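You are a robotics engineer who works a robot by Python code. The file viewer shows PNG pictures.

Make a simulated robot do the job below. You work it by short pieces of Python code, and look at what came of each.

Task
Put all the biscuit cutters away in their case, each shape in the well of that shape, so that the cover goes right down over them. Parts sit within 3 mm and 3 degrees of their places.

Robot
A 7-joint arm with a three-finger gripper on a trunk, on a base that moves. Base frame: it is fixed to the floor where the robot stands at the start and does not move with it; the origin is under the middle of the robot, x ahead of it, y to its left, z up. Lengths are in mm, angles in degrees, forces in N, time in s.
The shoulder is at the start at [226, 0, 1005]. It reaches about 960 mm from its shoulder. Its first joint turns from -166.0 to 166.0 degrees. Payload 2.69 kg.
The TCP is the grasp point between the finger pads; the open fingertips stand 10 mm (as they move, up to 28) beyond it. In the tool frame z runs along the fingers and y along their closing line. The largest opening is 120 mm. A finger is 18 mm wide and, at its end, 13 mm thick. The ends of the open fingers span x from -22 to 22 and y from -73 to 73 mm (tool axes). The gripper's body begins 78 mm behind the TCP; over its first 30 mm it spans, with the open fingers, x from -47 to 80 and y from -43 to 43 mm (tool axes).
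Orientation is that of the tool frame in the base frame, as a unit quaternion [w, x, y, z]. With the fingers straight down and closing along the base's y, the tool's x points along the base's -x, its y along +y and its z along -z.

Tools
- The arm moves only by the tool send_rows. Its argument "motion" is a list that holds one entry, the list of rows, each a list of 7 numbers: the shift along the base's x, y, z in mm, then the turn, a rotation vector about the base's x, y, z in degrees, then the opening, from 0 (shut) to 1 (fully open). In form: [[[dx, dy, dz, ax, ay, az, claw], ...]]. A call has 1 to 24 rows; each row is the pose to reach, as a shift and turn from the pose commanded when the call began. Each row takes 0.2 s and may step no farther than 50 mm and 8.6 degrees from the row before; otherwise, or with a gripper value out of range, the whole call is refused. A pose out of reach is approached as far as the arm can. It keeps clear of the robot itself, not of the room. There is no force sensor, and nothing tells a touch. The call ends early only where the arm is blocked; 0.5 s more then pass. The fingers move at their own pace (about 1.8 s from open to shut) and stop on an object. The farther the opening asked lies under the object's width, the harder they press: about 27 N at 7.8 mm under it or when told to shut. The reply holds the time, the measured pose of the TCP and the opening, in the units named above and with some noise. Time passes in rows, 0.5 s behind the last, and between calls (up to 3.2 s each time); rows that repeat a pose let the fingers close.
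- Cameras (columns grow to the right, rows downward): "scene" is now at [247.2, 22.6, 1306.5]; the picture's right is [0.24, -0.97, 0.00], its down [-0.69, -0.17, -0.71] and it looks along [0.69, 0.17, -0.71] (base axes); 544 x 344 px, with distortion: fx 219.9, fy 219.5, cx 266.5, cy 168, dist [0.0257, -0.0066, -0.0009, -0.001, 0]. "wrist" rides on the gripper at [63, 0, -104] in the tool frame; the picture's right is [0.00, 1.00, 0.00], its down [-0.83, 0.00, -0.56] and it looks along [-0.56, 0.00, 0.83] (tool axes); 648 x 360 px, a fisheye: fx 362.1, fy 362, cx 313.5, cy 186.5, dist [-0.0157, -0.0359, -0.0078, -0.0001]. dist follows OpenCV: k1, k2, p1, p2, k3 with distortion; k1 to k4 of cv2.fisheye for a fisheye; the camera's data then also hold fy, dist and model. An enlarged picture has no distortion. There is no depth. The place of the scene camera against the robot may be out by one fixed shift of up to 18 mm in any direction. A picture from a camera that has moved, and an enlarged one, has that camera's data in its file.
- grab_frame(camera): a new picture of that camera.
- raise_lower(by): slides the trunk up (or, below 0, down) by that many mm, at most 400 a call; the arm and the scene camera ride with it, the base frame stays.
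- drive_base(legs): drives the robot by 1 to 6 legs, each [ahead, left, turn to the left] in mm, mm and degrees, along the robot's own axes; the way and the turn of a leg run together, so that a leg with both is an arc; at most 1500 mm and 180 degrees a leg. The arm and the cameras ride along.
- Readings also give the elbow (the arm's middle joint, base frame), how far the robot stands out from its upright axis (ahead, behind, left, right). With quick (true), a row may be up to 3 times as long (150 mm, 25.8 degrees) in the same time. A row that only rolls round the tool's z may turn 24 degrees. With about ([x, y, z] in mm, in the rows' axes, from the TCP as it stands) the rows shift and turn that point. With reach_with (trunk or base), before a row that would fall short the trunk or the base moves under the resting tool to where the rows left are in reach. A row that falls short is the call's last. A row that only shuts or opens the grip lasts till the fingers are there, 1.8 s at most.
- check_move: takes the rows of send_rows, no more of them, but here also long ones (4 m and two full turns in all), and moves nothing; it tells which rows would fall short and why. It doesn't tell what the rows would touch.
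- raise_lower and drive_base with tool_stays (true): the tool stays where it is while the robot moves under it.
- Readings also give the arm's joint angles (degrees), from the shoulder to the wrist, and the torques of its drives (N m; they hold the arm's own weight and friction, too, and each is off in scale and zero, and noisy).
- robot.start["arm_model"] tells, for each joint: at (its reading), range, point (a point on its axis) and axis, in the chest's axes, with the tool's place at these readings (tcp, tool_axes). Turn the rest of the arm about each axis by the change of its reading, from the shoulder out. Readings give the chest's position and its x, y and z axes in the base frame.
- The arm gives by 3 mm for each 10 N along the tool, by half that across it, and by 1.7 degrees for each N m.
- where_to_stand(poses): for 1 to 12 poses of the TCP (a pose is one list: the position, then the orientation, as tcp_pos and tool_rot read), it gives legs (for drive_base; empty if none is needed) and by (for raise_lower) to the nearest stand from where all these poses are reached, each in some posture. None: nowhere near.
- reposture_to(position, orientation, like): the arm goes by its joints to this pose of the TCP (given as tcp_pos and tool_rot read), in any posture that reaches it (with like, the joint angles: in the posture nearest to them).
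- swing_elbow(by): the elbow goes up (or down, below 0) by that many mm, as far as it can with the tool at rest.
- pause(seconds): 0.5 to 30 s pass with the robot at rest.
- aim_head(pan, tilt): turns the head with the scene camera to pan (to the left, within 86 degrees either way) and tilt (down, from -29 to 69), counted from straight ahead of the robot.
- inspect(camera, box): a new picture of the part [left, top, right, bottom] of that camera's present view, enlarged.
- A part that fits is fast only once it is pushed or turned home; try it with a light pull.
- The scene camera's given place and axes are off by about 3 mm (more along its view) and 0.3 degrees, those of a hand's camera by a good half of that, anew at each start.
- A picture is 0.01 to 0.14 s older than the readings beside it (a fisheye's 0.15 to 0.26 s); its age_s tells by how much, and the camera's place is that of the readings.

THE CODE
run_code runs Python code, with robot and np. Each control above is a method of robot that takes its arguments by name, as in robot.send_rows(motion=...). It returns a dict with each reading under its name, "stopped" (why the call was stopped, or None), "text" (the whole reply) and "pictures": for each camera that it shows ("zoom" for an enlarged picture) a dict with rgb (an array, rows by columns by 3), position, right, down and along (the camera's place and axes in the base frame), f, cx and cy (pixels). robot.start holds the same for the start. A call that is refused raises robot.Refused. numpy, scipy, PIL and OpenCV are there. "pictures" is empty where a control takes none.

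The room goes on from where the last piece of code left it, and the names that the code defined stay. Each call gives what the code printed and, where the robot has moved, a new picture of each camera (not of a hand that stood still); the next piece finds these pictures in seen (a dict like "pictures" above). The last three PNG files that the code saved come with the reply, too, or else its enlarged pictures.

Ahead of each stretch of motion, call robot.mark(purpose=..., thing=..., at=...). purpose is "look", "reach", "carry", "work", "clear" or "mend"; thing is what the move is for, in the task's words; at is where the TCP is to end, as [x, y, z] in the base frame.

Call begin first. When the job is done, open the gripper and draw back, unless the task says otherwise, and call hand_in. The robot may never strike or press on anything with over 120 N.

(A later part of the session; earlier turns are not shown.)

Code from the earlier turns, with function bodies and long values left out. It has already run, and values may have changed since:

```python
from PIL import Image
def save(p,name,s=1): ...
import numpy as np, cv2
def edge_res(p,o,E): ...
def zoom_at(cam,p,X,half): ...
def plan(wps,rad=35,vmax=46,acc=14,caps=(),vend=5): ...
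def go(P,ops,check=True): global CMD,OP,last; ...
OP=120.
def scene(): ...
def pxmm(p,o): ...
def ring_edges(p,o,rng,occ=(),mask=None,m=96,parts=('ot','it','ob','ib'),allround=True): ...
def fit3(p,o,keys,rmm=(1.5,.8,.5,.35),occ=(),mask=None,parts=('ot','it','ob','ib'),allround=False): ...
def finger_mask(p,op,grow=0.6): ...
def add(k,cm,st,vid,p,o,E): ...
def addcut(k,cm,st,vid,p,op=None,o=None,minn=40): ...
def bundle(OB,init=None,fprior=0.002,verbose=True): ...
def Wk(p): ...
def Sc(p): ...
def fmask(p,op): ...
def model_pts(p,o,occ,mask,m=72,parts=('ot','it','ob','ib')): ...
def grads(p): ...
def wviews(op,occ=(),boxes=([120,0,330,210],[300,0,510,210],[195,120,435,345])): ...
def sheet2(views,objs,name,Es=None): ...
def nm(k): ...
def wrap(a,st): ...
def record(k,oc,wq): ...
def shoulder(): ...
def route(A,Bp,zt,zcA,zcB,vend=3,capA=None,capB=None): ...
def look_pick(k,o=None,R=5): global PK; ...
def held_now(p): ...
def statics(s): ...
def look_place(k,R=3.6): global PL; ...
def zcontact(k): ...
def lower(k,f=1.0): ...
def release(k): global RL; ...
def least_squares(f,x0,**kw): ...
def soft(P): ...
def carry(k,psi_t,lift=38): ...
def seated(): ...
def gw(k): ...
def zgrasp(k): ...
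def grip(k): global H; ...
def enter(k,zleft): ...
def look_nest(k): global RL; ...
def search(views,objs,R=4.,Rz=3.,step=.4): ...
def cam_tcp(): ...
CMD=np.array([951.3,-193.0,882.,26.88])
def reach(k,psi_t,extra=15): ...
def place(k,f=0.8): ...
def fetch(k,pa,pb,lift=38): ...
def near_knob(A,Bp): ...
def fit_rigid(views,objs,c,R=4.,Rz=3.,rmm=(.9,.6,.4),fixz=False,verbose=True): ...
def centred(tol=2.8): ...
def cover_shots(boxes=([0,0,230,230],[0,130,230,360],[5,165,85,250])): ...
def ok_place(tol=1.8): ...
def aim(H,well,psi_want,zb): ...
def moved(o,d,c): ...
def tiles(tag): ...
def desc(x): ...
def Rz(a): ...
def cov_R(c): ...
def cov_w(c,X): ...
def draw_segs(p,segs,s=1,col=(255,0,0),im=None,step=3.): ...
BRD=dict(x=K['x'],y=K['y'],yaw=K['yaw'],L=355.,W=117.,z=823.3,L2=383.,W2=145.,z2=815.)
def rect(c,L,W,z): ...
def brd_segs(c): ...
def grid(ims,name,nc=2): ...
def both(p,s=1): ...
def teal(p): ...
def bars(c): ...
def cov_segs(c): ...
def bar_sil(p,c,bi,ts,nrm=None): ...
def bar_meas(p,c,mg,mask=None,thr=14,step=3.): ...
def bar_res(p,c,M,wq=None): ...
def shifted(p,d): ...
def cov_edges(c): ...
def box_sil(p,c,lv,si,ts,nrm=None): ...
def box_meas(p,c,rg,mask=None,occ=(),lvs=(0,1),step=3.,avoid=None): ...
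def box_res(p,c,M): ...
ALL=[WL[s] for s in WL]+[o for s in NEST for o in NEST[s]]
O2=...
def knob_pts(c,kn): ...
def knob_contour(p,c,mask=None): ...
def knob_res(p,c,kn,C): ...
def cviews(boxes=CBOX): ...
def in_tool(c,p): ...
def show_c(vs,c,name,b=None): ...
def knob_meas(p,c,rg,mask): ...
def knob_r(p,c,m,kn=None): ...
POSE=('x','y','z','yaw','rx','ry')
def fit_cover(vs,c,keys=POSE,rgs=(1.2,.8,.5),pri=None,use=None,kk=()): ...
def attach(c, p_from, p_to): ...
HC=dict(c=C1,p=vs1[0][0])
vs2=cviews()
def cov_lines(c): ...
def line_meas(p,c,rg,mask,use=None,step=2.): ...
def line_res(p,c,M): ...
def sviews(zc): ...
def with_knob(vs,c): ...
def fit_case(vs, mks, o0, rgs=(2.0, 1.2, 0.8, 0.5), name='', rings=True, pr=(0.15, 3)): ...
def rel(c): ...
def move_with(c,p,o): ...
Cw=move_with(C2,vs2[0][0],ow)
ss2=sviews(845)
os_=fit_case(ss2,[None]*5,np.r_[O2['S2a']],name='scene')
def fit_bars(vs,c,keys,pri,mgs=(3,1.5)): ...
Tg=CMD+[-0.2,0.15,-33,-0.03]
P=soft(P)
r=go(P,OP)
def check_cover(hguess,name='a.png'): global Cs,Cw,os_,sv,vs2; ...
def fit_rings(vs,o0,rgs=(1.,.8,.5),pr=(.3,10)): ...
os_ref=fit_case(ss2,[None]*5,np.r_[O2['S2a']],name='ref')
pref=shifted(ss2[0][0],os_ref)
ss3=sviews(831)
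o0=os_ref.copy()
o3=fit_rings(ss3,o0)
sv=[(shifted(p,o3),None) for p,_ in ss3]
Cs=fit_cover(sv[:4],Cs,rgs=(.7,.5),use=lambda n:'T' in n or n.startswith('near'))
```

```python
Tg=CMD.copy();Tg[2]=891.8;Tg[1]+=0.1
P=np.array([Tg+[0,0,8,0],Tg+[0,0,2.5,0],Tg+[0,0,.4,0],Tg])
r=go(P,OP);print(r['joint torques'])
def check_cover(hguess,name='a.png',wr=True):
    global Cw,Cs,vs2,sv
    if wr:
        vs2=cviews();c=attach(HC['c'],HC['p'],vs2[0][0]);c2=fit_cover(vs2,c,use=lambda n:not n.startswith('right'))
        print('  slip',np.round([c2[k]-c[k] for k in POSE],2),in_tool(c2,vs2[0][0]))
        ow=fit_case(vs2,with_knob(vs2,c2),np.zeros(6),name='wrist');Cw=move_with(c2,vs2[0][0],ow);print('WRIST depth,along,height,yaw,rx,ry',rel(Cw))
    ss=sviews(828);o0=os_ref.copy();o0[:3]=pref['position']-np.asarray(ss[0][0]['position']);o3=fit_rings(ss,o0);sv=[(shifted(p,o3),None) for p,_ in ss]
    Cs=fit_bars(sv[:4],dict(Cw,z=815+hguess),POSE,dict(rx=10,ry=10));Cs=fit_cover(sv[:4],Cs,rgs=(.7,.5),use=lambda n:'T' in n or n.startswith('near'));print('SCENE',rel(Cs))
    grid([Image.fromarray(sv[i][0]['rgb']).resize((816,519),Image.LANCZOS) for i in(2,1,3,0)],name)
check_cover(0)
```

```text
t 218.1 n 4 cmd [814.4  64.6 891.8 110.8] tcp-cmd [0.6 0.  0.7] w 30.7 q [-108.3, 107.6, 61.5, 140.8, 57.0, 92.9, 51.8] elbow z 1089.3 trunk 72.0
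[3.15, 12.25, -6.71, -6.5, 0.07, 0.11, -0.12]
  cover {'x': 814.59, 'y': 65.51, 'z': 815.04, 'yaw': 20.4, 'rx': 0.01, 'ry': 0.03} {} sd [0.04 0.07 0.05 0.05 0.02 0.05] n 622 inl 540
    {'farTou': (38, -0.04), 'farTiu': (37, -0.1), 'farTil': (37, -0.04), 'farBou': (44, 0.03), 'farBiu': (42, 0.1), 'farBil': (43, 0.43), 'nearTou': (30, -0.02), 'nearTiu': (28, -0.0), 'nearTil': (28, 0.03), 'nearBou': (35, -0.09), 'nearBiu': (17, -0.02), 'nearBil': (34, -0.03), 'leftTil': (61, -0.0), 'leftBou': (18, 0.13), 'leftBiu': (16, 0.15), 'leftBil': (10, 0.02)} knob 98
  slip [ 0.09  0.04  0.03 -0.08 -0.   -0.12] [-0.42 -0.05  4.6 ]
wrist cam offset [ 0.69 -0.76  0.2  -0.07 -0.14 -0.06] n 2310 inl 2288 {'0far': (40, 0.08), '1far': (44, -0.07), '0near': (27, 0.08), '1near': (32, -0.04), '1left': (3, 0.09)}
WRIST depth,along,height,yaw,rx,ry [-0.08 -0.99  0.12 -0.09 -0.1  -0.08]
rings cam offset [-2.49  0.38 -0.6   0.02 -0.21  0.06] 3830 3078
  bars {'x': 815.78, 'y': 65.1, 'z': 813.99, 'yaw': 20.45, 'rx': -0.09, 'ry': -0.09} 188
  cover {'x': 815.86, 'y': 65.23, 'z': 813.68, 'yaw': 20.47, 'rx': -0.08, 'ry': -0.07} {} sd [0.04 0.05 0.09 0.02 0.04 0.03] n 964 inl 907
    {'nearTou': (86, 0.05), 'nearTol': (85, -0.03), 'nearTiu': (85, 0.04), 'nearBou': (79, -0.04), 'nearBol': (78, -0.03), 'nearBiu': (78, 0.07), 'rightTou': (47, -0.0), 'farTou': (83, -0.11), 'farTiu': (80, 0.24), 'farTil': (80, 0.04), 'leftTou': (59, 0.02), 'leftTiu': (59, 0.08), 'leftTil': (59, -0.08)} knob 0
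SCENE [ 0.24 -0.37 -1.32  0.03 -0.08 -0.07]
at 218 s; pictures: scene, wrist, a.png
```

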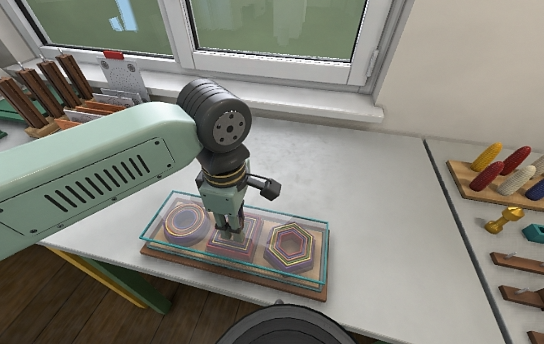

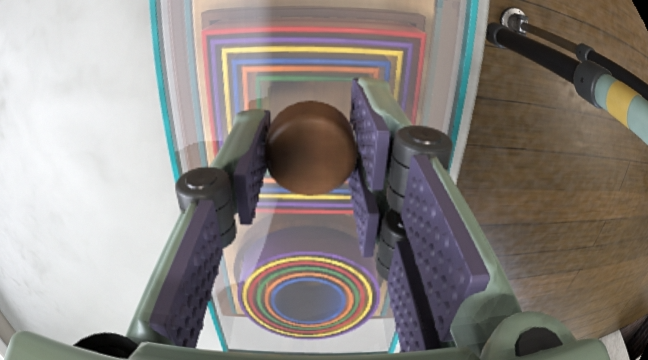

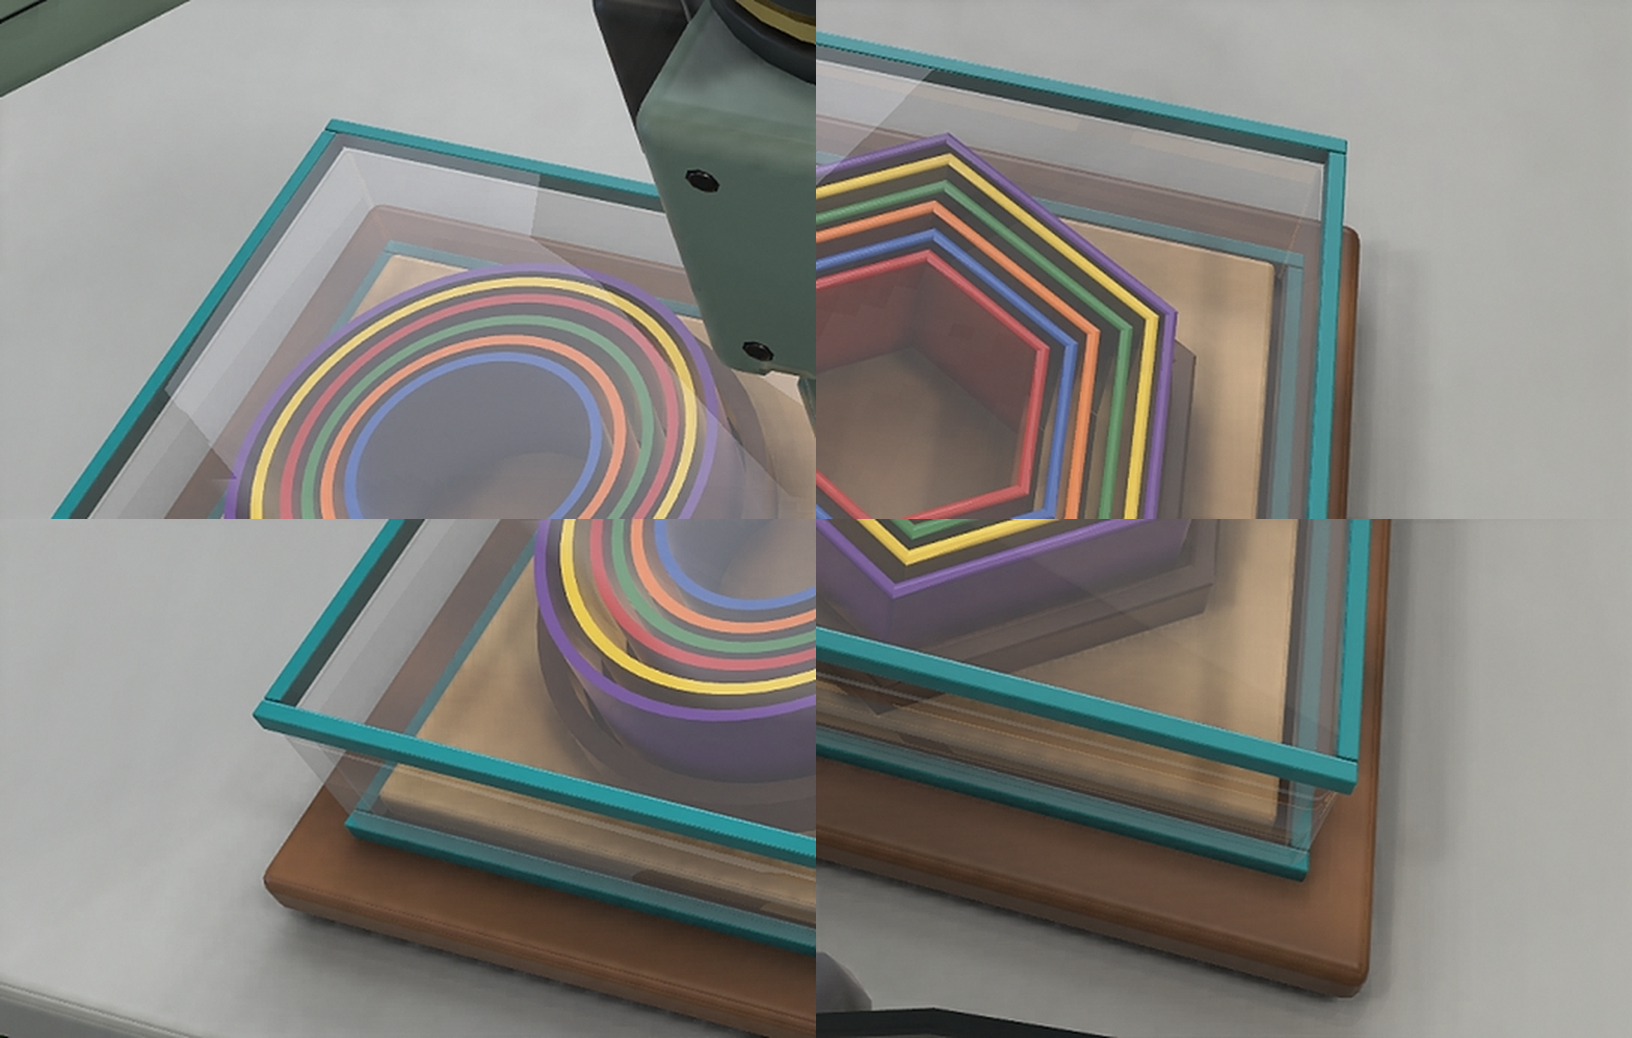

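```python
E=CMD+[0,0,120,0];robot.mark(purpose='clear',thing='cover',at=[float(E[0]),float(E[1]),float(E[2])])
P=np.r_[[CMD],plan([CMD,E],vmax=36,acc=12,caps=[(10,12)],vend=5)];ops=np.r_[46,np.full(len(P)-1,70.)]
print(P.round(1))
go(P[:1],46,check=False);go(P[1:],70.)
check_cover(0,wr=False)
Sfin=scene();save(Sfin,'b.png',2)
save(Sc(zoom_at('scene',Sc(Sfin),[815,65,835],(120,76))),'c.png',2)
```

```text
[[ 814.4   64.6  891.8  110.8]
 [ 814.4   64.6  902.3  110.8]
 [ 814.4   64.6  919.8  110.8]
 [ 814.4   64.6  948.3  110.8]
 [ 814.4   64.6  980.1  110.8]
 [ 814.4   64.6 1001.5  110.8]
 [ 814.4   64.6 1011.8  110.8]]
t 218.9 n 1 cmd [814.4  64.6 891.8 110.8] tcp-cmd [0.4 0.  0.1] w 46.1 q [-108.3, 107.6, 61.7, 140.8, 57.2, 92.8, 51.8] elbow z 1089.3 trunk 72.0
t 220.5 n 6 cmd [ 814.4   64.6 1011.8  110.8] tcp-cmd [0.3 0.5 0.7] w 70.1 q [-103.8, 110.6, 46.4, 127.1, 45.4, 107.4, 50.9] elbow z 1114.8 trunk 72.0
rings cam offset [-2.68  0.43 -0.61  0.02 -0.23  0.05] 3920 3274
  bars {'x': 816.02, 'y': 65.19, 'z': 813.99, 'yaw': 20.43, 'rx': -0.09, 'ry': -0.09} 182
  cover {'x': 816.11, 'y': 65.32, 'z': 813.69, 'yaw': 20.45, 'rx': -0.08, 'ry': -0.08} {} sd [0.04 0.05 0.09 0.02 0.04 0.03] n 959 inl 896
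    {'nearTou': (86, 0.04), 'nearTol': (85, -0.03), 'nearTiu': (85, 0.04), 'nearBou': (79, -0.04), 'nearBol': (78, -0.03), 'nearBiu': (78, 0.07), 'rightTou': (47, -0.01), 'farTou': (75, -0.13), 'farTiu': (81, 0.23), 'farTil': (83, 0.05), 'leftTou': (59, 0.02), 'leftTiu': (58, 0.11), 'leftTil': (59, -0.07)} knob 0
SCENE [ 0.51 -0.38 -1.31  0.01 -0.08 -0.08]
at 220 s; pictures: scene, wrist, a.png, b.png, c.png
```

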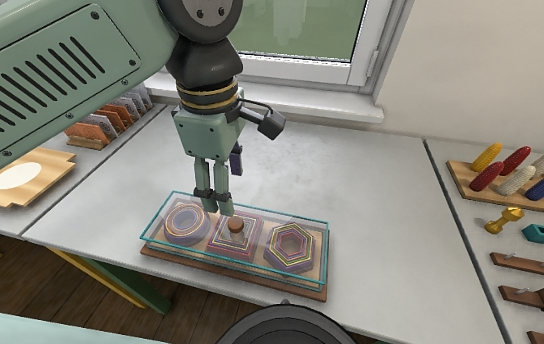

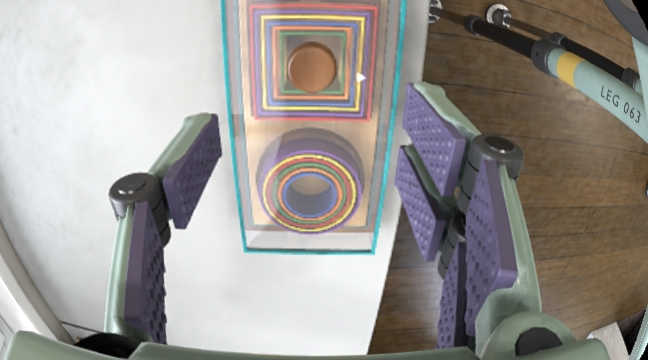

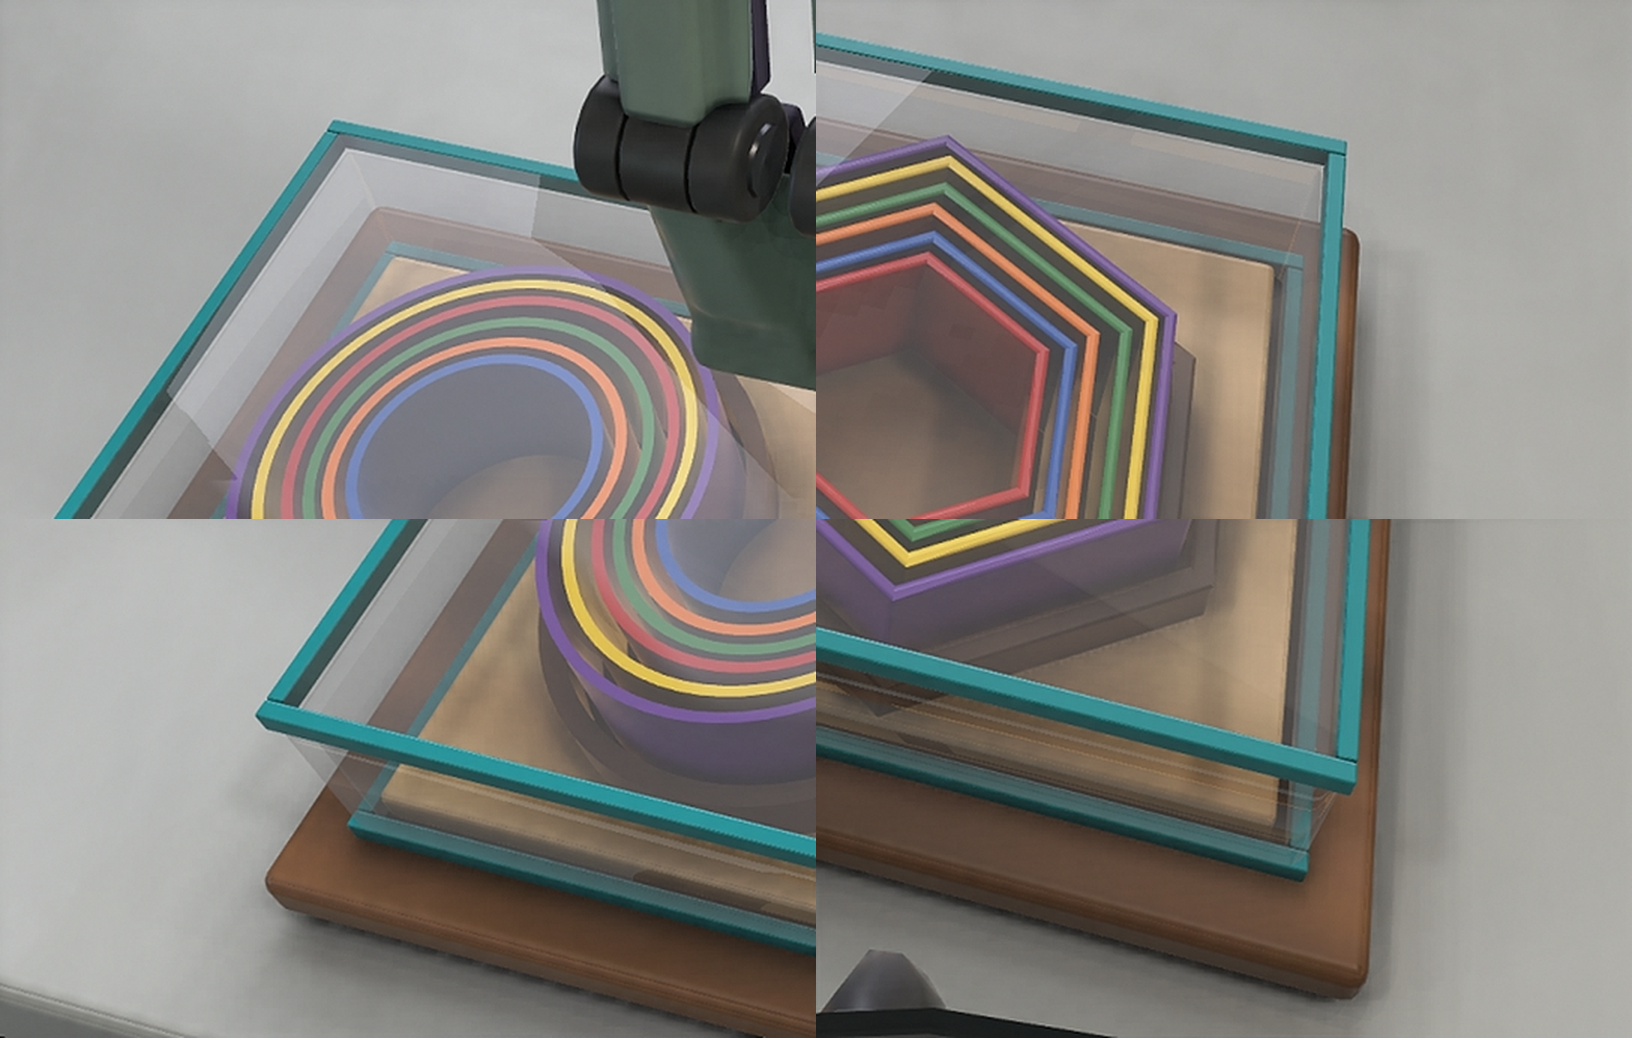

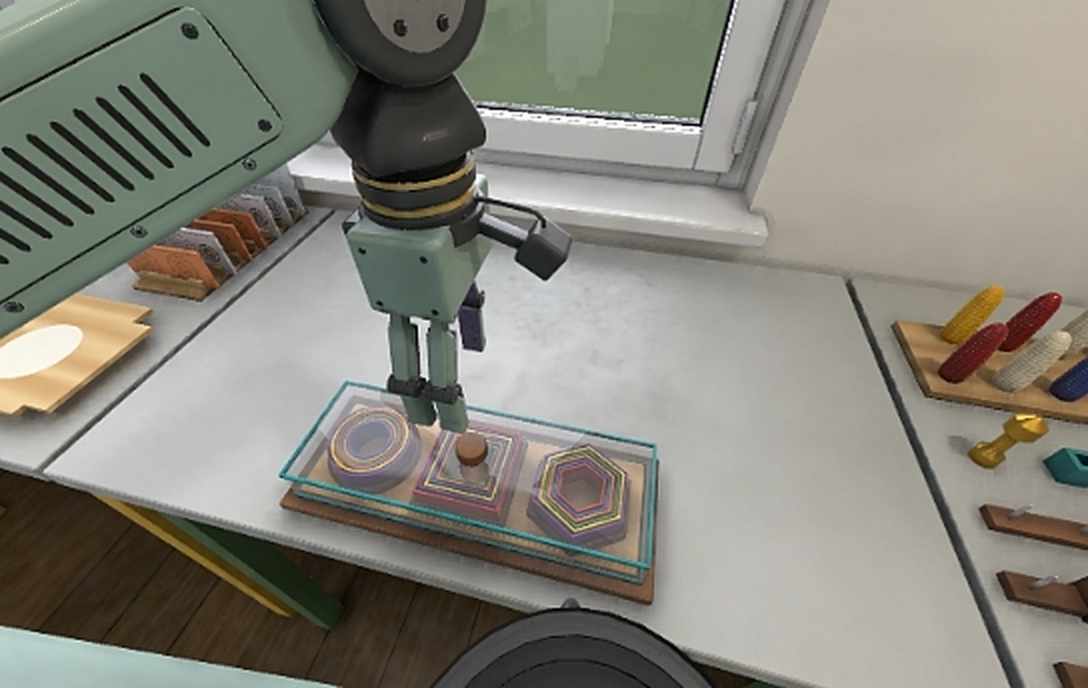

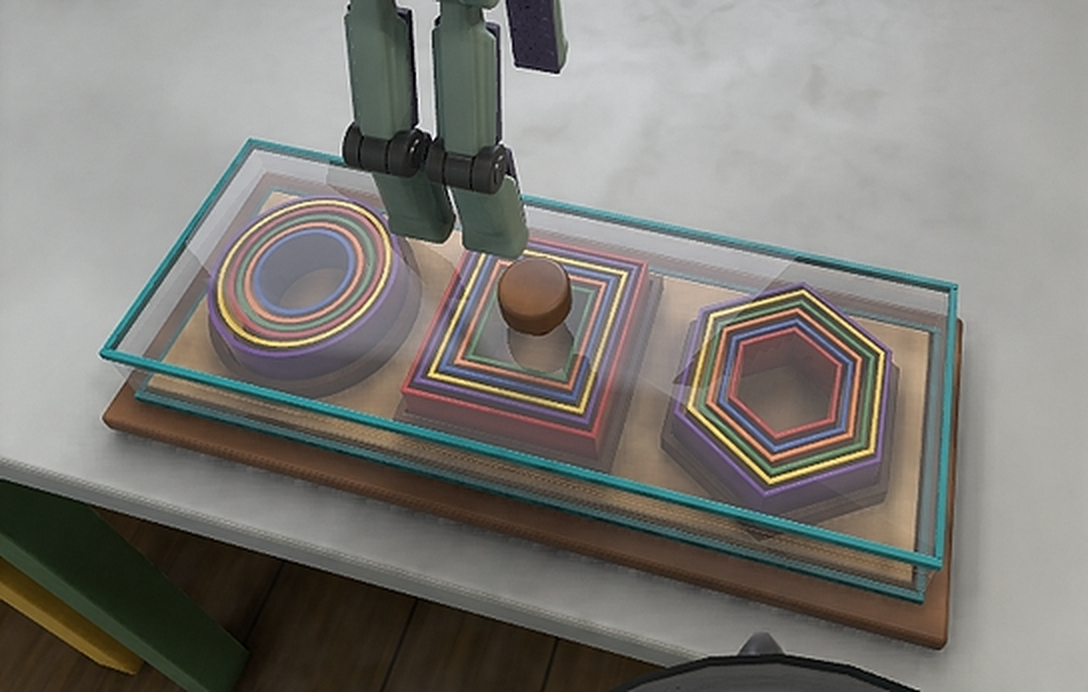

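Request:
hand_in()

```text
Handed in.
```

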